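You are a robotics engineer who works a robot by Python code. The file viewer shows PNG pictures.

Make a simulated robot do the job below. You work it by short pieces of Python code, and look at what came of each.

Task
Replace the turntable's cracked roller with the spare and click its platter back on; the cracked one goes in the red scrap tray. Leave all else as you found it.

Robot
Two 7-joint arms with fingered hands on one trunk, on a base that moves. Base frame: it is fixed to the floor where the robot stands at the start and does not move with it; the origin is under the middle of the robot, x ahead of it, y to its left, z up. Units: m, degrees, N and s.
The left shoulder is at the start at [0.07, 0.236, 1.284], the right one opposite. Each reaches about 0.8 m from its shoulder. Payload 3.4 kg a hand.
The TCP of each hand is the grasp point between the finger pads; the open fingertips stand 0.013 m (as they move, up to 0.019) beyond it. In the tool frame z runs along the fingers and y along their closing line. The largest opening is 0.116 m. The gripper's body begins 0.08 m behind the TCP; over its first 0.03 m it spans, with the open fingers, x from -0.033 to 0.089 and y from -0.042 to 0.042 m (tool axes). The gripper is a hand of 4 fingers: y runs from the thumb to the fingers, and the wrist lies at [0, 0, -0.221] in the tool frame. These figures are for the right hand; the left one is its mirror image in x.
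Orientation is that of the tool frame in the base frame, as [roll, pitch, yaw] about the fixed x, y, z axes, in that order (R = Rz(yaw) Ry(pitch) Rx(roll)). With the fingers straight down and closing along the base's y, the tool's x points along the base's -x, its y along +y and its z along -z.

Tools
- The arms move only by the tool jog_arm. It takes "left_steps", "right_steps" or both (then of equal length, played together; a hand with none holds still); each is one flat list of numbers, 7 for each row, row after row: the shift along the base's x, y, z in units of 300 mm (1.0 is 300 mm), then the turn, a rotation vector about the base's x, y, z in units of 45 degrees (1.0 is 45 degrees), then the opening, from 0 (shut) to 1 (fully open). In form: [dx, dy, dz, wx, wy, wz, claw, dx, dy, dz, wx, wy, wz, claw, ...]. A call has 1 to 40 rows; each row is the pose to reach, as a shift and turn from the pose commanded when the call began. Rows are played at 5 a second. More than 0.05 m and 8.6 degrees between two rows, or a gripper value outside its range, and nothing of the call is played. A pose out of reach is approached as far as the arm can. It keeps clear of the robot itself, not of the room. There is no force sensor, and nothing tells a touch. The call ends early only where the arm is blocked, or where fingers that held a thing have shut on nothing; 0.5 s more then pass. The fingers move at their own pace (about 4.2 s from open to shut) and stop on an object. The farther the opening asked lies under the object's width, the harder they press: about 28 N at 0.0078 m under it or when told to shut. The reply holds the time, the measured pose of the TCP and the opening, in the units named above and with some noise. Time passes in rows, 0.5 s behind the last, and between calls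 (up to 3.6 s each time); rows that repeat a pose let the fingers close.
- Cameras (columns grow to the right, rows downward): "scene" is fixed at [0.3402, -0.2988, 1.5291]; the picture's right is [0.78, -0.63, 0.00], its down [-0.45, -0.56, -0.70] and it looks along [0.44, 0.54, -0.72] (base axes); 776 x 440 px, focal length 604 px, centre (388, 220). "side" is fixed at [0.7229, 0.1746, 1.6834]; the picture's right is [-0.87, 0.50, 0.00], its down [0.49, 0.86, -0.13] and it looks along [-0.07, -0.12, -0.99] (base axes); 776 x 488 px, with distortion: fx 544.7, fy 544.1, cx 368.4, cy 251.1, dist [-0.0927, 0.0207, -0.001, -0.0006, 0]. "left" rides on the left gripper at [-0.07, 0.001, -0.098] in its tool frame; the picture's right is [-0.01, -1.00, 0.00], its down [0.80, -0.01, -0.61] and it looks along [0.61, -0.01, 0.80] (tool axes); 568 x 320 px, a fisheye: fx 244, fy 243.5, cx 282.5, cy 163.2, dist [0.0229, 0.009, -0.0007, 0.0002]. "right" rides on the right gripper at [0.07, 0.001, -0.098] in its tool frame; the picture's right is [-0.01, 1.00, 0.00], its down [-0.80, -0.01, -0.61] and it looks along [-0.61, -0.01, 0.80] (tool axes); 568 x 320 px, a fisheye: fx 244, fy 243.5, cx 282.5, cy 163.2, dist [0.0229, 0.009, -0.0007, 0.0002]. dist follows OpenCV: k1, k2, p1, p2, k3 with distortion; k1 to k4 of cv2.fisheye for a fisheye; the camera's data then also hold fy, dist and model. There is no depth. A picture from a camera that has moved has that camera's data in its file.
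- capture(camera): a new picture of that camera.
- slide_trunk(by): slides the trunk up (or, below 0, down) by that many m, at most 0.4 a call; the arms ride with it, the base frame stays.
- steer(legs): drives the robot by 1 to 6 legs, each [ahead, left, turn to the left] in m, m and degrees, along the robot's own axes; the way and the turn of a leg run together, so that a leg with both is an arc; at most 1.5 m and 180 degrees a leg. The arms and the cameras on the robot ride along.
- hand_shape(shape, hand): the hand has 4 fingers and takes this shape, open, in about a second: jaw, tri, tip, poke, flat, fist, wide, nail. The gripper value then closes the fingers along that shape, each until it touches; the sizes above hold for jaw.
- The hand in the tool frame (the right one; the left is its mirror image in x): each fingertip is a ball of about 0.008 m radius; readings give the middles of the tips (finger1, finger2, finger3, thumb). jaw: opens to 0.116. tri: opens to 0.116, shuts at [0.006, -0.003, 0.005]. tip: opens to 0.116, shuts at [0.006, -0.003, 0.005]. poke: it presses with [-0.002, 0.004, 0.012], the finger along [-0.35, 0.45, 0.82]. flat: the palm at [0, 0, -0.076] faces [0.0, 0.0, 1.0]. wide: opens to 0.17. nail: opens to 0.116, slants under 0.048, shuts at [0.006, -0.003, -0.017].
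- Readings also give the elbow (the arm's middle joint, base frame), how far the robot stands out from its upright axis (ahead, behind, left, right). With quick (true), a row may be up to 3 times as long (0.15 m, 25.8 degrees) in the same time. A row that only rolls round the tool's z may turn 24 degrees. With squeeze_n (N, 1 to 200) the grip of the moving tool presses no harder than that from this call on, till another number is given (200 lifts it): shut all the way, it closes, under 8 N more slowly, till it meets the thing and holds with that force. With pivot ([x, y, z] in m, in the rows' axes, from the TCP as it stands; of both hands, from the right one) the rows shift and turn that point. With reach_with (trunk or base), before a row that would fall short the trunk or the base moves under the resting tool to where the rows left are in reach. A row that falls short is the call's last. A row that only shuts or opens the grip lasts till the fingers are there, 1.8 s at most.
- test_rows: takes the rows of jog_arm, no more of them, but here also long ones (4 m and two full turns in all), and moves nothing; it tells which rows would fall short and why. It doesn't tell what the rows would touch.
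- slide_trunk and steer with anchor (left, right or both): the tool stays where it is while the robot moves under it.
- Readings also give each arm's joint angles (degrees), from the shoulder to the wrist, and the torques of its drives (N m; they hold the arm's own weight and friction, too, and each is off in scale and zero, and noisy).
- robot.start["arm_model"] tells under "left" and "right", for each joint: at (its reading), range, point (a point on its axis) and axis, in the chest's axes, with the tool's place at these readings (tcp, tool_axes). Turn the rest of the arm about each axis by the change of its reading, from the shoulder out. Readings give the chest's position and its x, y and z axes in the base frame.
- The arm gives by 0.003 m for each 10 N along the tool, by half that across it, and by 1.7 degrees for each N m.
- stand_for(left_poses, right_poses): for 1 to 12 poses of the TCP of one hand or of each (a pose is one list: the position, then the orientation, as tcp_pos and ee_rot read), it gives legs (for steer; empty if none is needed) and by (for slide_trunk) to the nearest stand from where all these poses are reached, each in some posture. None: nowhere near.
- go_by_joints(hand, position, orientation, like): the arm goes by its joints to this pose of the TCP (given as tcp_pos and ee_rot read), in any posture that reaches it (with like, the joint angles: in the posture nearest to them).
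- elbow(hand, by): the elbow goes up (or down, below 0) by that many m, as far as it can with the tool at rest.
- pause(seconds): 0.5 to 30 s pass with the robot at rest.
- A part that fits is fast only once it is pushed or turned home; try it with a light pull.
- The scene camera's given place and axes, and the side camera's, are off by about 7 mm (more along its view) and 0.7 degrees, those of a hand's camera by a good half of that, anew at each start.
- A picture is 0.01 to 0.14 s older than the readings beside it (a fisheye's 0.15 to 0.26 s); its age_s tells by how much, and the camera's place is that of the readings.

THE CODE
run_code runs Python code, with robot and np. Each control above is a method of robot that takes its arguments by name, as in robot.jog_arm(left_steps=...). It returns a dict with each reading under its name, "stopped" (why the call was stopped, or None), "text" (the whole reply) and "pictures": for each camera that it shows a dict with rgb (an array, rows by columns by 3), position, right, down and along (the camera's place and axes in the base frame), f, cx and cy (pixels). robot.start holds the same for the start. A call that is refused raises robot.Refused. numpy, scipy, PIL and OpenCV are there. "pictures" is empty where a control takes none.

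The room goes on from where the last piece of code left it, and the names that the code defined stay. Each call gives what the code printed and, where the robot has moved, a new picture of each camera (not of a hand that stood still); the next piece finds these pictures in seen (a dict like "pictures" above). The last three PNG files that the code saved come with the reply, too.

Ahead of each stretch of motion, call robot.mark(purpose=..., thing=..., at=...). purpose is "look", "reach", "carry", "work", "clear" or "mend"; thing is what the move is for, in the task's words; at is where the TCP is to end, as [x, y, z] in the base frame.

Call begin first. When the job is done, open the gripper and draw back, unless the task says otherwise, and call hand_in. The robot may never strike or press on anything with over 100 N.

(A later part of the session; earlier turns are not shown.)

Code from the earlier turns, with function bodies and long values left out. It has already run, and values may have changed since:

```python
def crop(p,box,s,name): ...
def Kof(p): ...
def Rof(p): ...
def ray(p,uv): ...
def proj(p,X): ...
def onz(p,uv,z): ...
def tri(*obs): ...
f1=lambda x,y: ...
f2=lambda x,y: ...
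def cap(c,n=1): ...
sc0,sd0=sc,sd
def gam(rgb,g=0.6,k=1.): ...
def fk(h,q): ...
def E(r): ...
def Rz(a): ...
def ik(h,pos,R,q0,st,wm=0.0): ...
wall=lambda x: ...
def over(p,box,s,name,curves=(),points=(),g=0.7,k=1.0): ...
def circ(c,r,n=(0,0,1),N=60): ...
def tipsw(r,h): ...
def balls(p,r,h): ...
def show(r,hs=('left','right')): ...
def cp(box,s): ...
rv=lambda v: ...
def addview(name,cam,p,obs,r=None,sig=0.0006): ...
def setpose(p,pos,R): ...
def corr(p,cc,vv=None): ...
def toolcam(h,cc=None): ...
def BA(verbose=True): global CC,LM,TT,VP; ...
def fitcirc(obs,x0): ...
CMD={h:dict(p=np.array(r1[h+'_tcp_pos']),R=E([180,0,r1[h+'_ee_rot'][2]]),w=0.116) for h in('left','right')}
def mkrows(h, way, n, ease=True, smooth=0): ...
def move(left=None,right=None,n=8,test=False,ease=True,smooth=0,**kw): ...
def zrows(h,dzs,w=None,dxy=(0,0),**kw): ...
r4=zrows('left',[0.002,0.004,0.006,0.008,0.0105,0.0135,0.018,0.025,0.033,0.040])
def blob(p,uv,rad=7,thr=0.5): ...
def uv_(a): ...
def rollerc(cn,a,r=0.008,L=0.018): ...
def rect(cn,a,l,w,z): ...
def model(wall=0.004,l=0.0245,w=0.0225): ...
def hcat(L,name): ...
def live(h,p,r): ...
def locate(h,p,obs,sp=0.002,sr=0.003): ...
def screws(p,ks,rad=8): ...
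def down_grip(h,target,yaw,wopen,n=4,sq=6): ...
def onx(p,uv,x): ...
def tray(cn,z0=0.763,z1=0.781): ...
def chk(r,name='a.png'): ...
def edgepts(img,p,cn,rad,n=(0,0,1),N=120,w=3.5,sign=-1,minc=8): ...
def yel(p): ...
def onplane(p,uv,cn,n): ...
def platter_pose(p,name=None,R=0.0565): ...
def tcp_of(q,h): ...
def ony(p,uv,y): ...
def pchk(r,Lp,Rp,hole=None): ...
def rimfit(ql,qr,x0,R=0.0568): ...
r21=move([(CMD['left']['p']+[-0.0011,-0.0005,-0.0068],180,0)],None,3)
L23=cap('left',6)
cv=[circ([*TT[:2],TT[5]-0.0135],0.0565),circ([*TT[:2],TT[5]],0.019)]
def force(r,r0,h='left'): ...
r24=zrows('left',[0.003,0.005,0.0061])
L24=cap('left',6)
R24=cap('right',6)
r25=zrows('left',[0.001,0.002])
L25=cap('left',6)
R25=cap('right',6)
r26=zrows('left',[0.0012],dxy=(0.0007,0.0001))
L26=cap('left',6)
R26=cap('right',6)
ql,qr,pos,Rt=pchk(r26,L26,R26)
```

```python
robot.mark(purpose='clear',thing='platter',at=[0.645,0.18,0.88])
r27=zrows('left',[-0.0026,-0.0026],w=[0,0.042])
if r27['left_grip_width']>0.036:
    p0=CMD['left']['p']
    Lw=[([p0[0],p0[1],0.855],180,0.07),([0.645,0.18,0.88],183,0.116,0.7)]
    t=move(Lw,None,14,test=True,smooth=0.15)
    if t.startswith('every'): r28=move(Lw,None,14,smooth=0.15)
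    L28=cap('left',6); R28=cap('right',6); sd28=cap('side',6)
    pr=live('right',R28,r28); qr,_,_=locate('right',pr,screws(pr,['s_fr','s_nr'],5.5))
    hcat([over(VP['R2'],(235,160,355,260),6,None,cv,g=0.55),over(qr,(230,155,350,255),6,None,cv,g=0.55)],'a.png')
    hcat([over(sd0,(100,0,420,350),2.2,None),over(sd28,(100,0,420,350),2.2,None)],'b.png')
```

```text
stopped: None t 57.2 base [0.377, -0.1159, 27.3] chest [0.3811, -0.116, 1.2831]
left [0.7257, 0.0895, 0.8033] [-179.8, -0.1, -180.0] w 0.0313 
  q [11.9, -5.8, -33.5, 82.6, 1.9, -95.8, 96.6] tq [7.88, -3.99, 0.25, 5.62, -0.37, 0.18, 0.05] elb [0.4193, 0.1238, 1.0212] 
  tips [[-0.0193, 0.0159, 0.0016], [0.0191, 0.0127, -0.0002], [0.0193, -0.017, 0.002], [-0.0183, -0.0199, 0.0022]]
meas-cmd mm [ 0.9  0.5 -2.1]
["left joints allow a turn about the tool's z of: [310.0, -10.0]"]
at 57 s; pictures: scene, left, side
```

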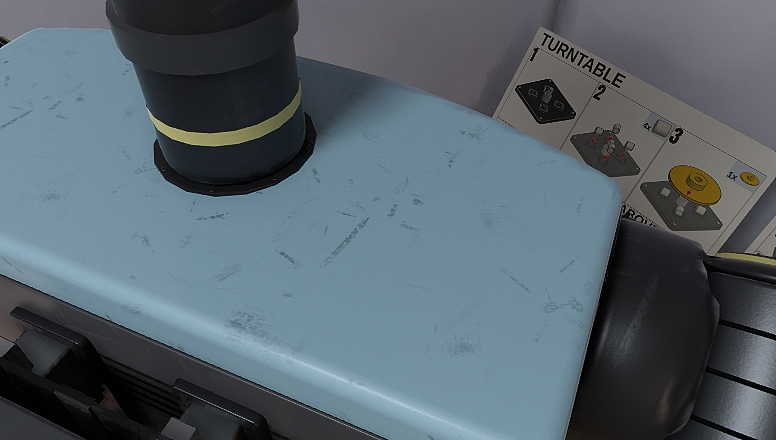

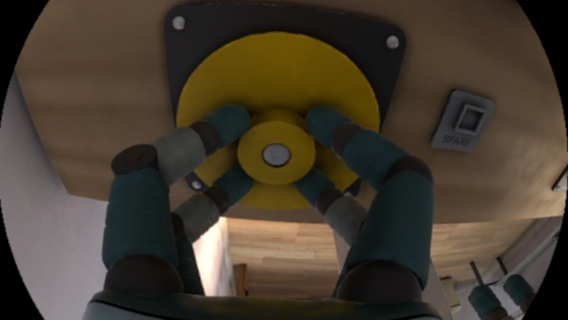

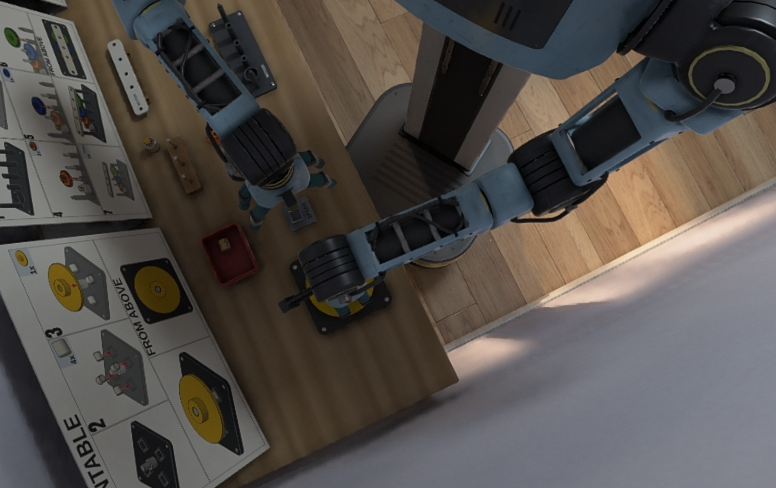

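```python
L27=cap('left',6); R27=cap('right',6)
over(L27,(170,70,385,230),6,'a.png',g=0.55); over(R27,(230,170,350,280),8,'b.png',g=0.55)
```

```text
at 57 s; pictures: a.png, b.png
```

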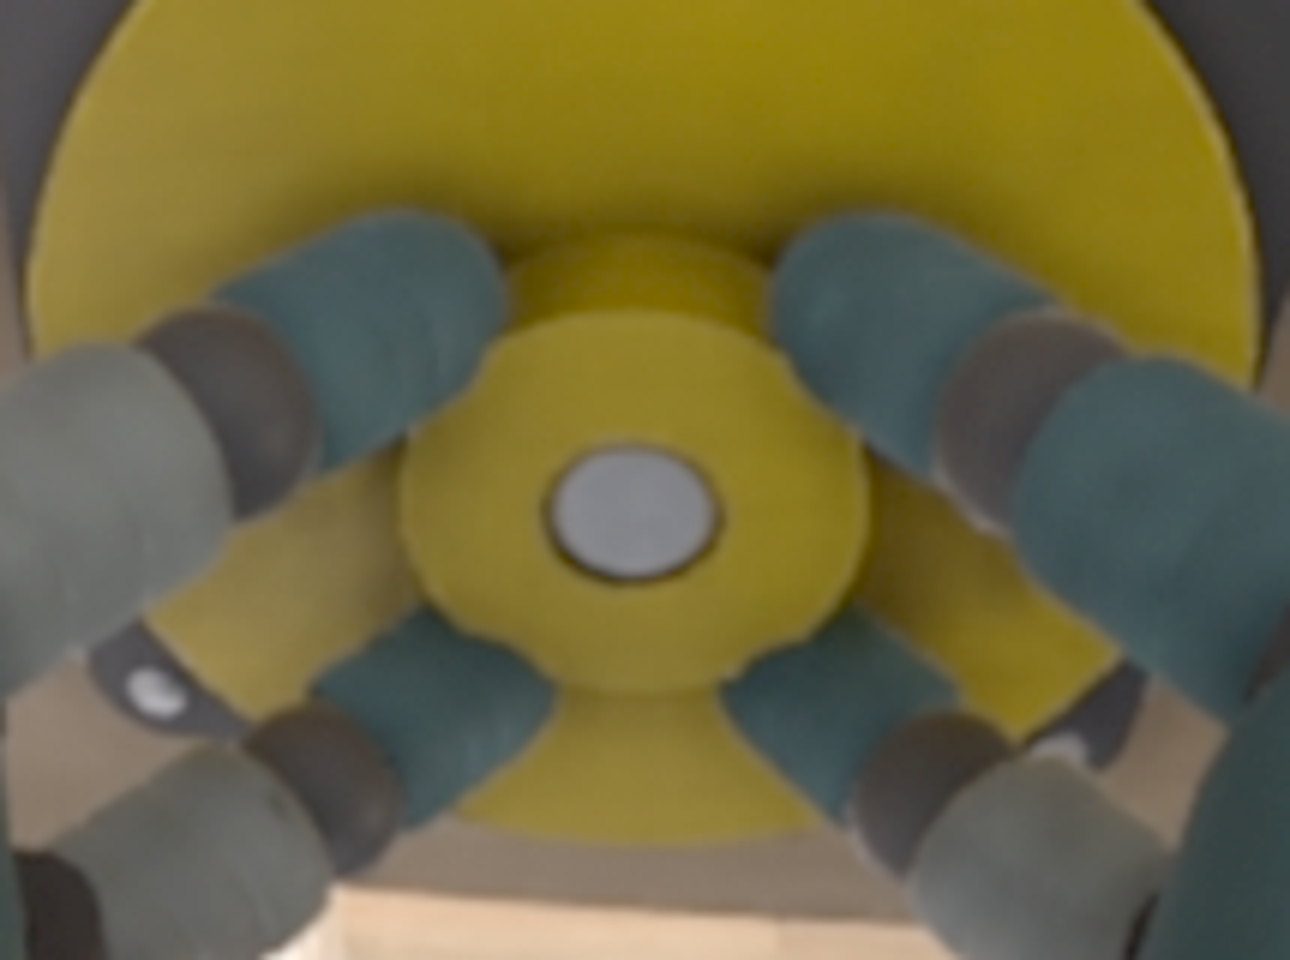

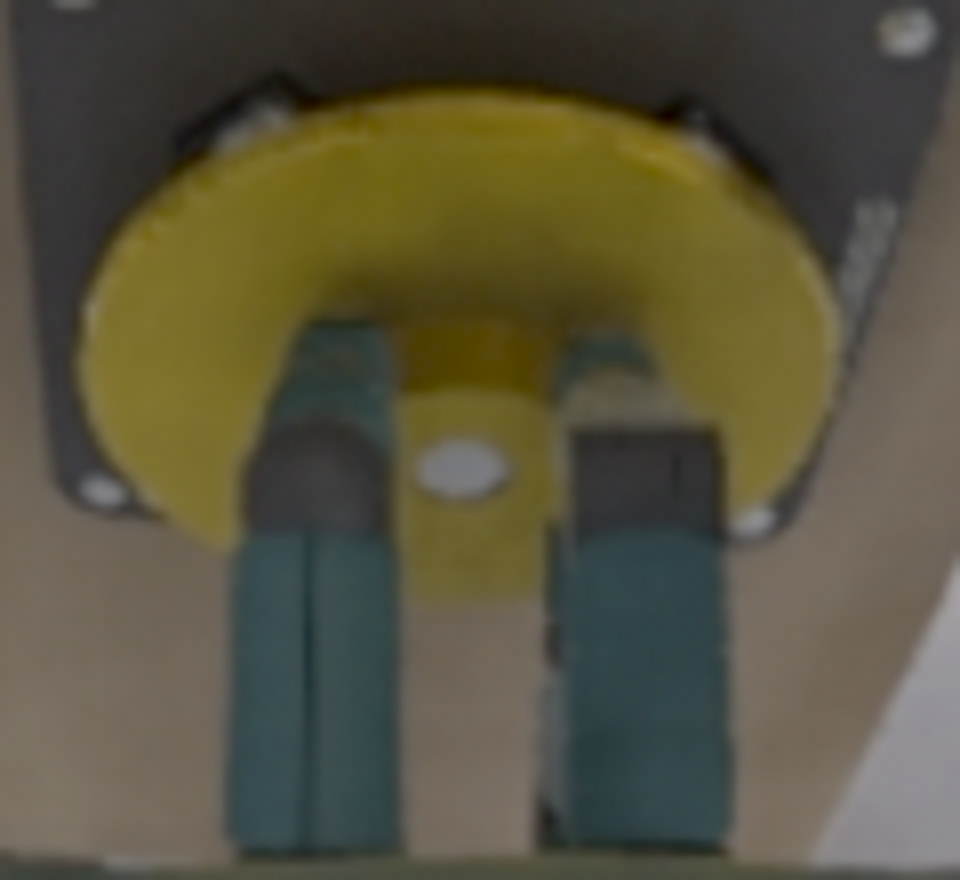

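```python
r27b=zrows('left',[0.0],w=0.07)
L27=cap('left',6)
over(L27,(150,50,405,240),5,'a.png',g=0.55)
```

```text
stopped: None t 58.5 base [0.377, -0.1159, 27.3] chest [0.3809, -0.1161, 1.2832]
left [0.7253, 0.0906, 0.805] [-179.9, 0.0, -180.0] w 0.0723 
  q [12.0, -5.8, -33.5, 82.7, 1.8, -95.9, 96.7] tq [6.22, -3.55, 0.16, 4.85, -0.02, 0.05, -0.01] elb [0.4228, 0.1255, 1.0243] 
  tips [[-0.0187, 0.0453, 0.0045], [0.0192, 0.0448, 0.0057], [0.0189, -0.0441, 0.0046], [-0.0182, -0.0446, 0.0047]]
meas-cmd mm [ 0.5  1.6 -0.4]
["left joints allow a turn about the tool's z of: [310.0, -10.0]"]
at 59 s; pictures: scene, left, side, a.png
```

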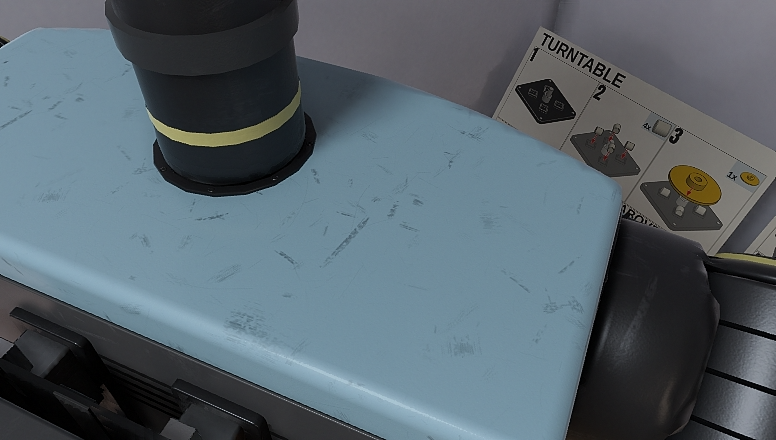

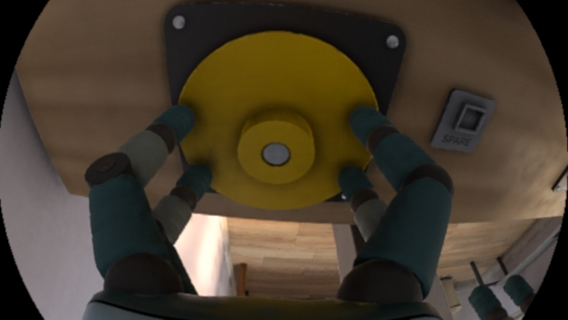

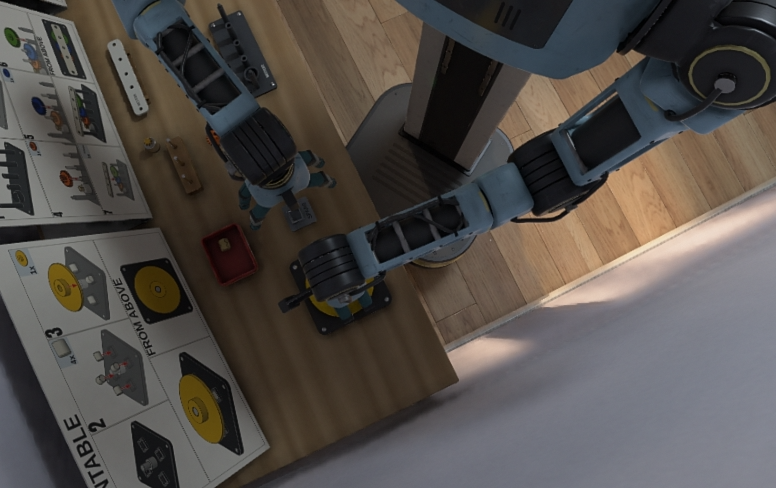

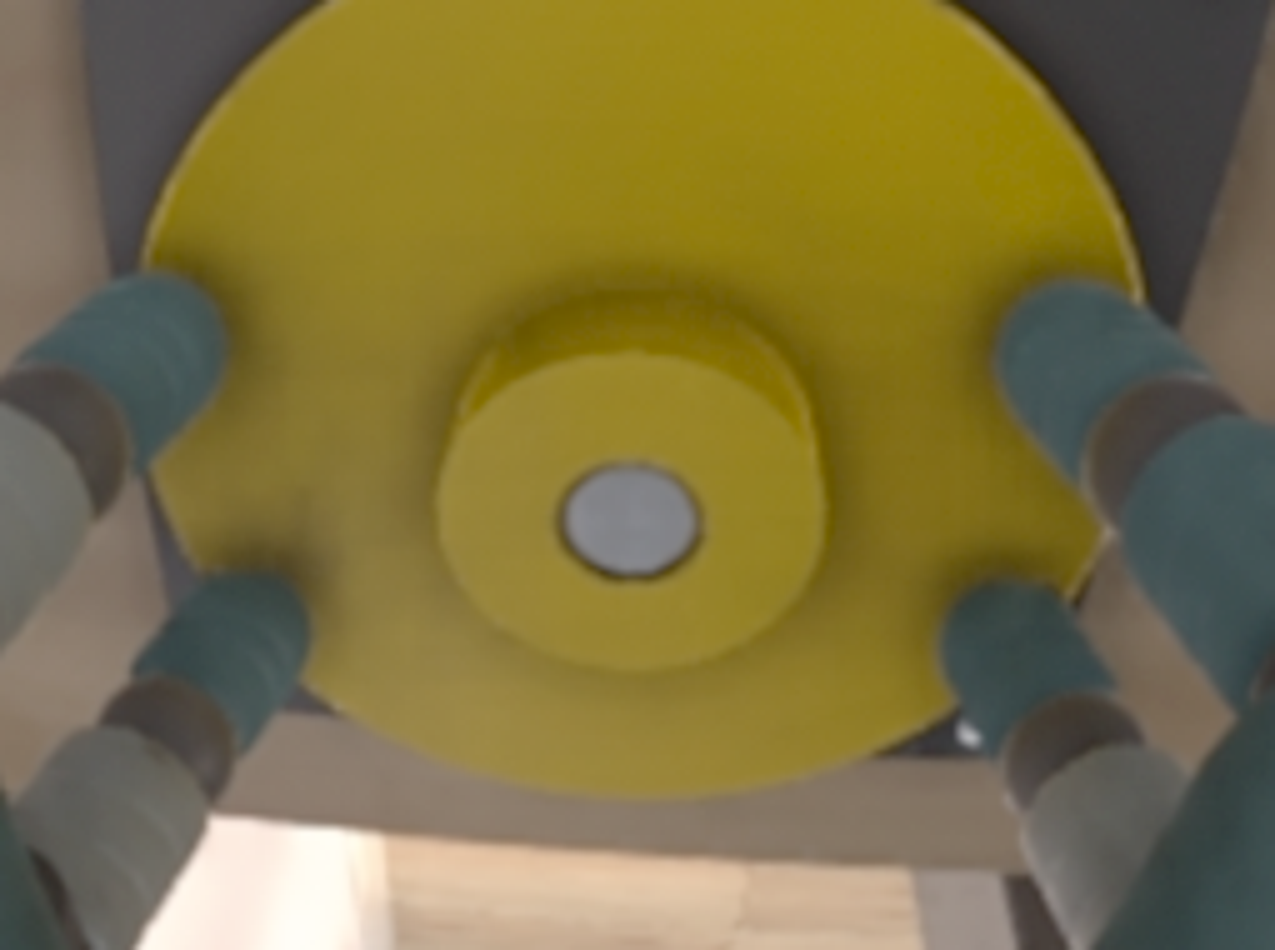

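```python
p0=CMD['left']['p']
Lw=[([p0[0],p0[1],0.858],180,0.09),([0.645,0.18,0.88],180,0.116,0.7)]
t=move(Lw,None,9,test=True,smooth=0.15)
if t.startswith('every'): r28=move(Lw,None,9,smooth=0.15)
L28=cap('left',6); R28=cap('right',6); sd28=cap('side',6)
pr=live('right',R28,r28); qr,_,_=locate('right',pr,screws(pr,['s_fr','s_nr'],5.5))
hcat([over(VP['R2'],(235,160,355,260),6,None,cv,g=0.55),over(qr,(230,155,350,255),6,None,cv,g=0.55)],'a.png')
hcat([over(sd0,(100,0,420,350),2.2,None),over(sd28,(100,0,420,350),2.2,None)],'b.png')
```

```text
every row is in reach
left fingertips at the last pose, as now bent (base frame): [[0.665, 0.225, 0.876], [0.627, 0.225, 0.876], [0.627, 0.136, 0.876], [0.665, 0.136, 0.876]]
stopped: None t 60.9 base [0.377, -0.1159, 27.4] chest [0.3795, -0.1155, 1.2842]
left [0.6445, 0.1805, 0.8818] [-179.8, 0.1, -180.0] w 0.1161 
  q [2.6, 8.2, -22.7, 113.5, 9.3, -112.3, 88.7] tq [6.32, -0.42, 0.85, 4.56, 0.01, -0.08, -0.03] elb [0.3524, 0.1682, 1.017] 
  tips [[-0.0185, 0.066, 0.0051], [0.0191, 0.0654, 0.0053], [0.019, -0.0661, 0.0051], [-0.0182, -0.0665, 0.0051]]
left meas-cmd mm [-0.5  0.5  1.8]
["left joints allow a turn about the tool's z of: [300.0, -60.0]"]
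right tcp by cam [ 0.7282 -0.0623  0.8719] [179.94   0.05 -90.18] res [[0.0, 0.1], [-0.0, -0.0]]
at 61 s; pictures: scene, left, side, a.png, b.png
```

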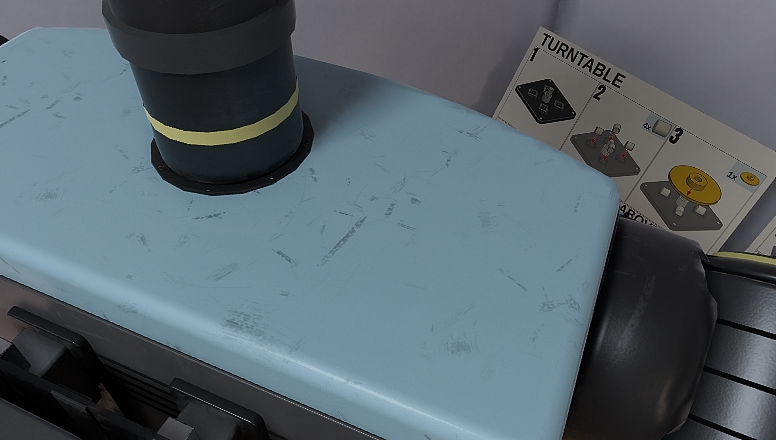

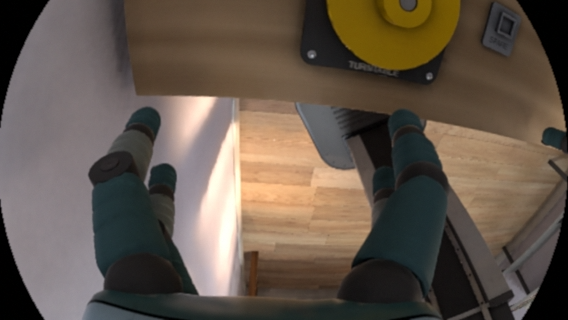

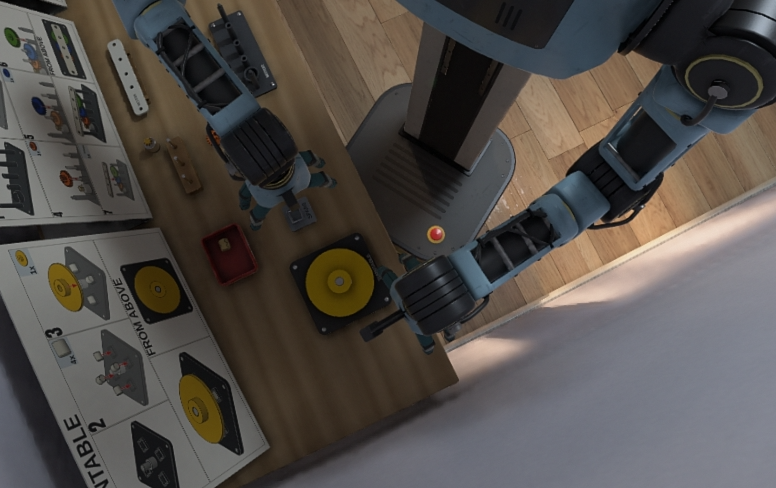

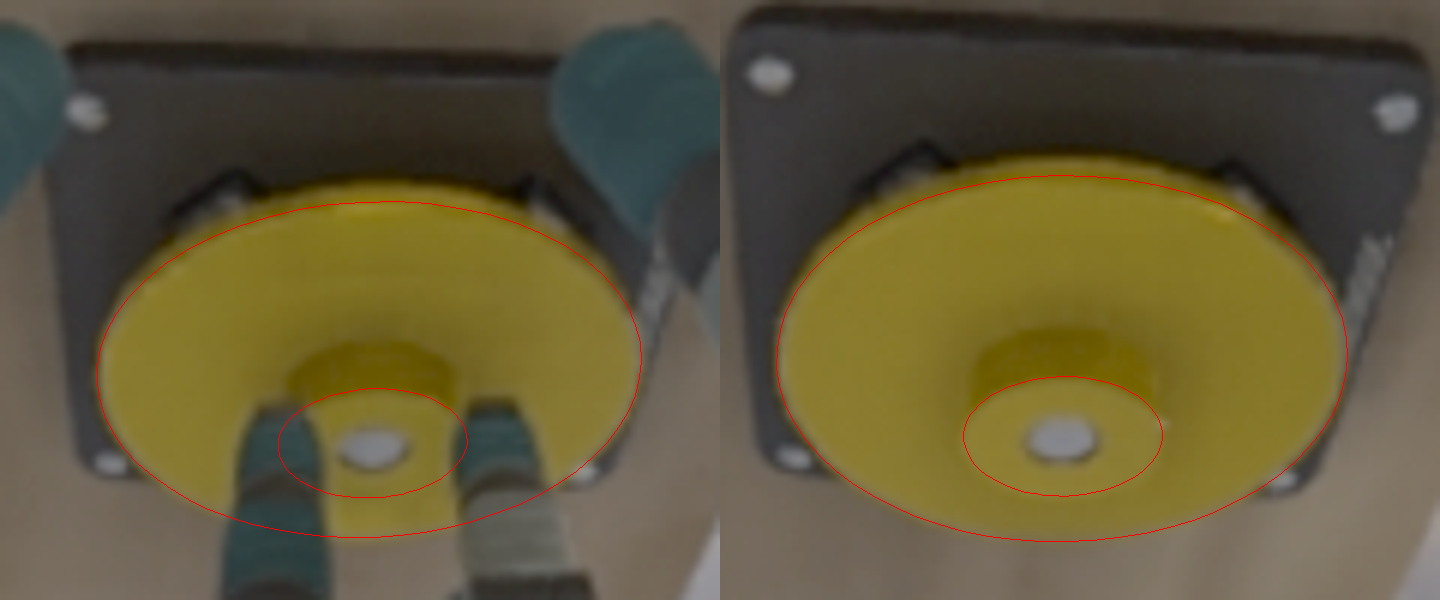

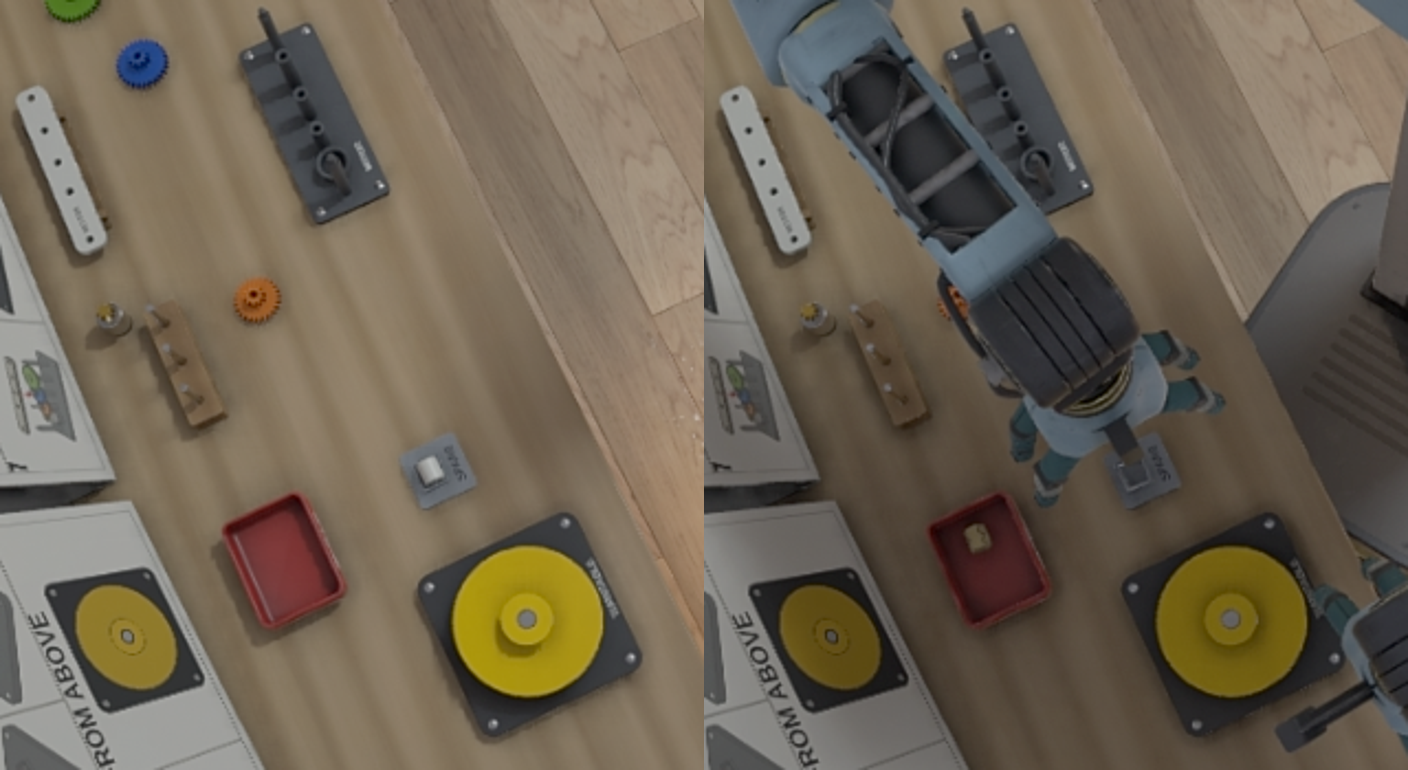

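Request:
hand_in()

```text
Handed in.
```

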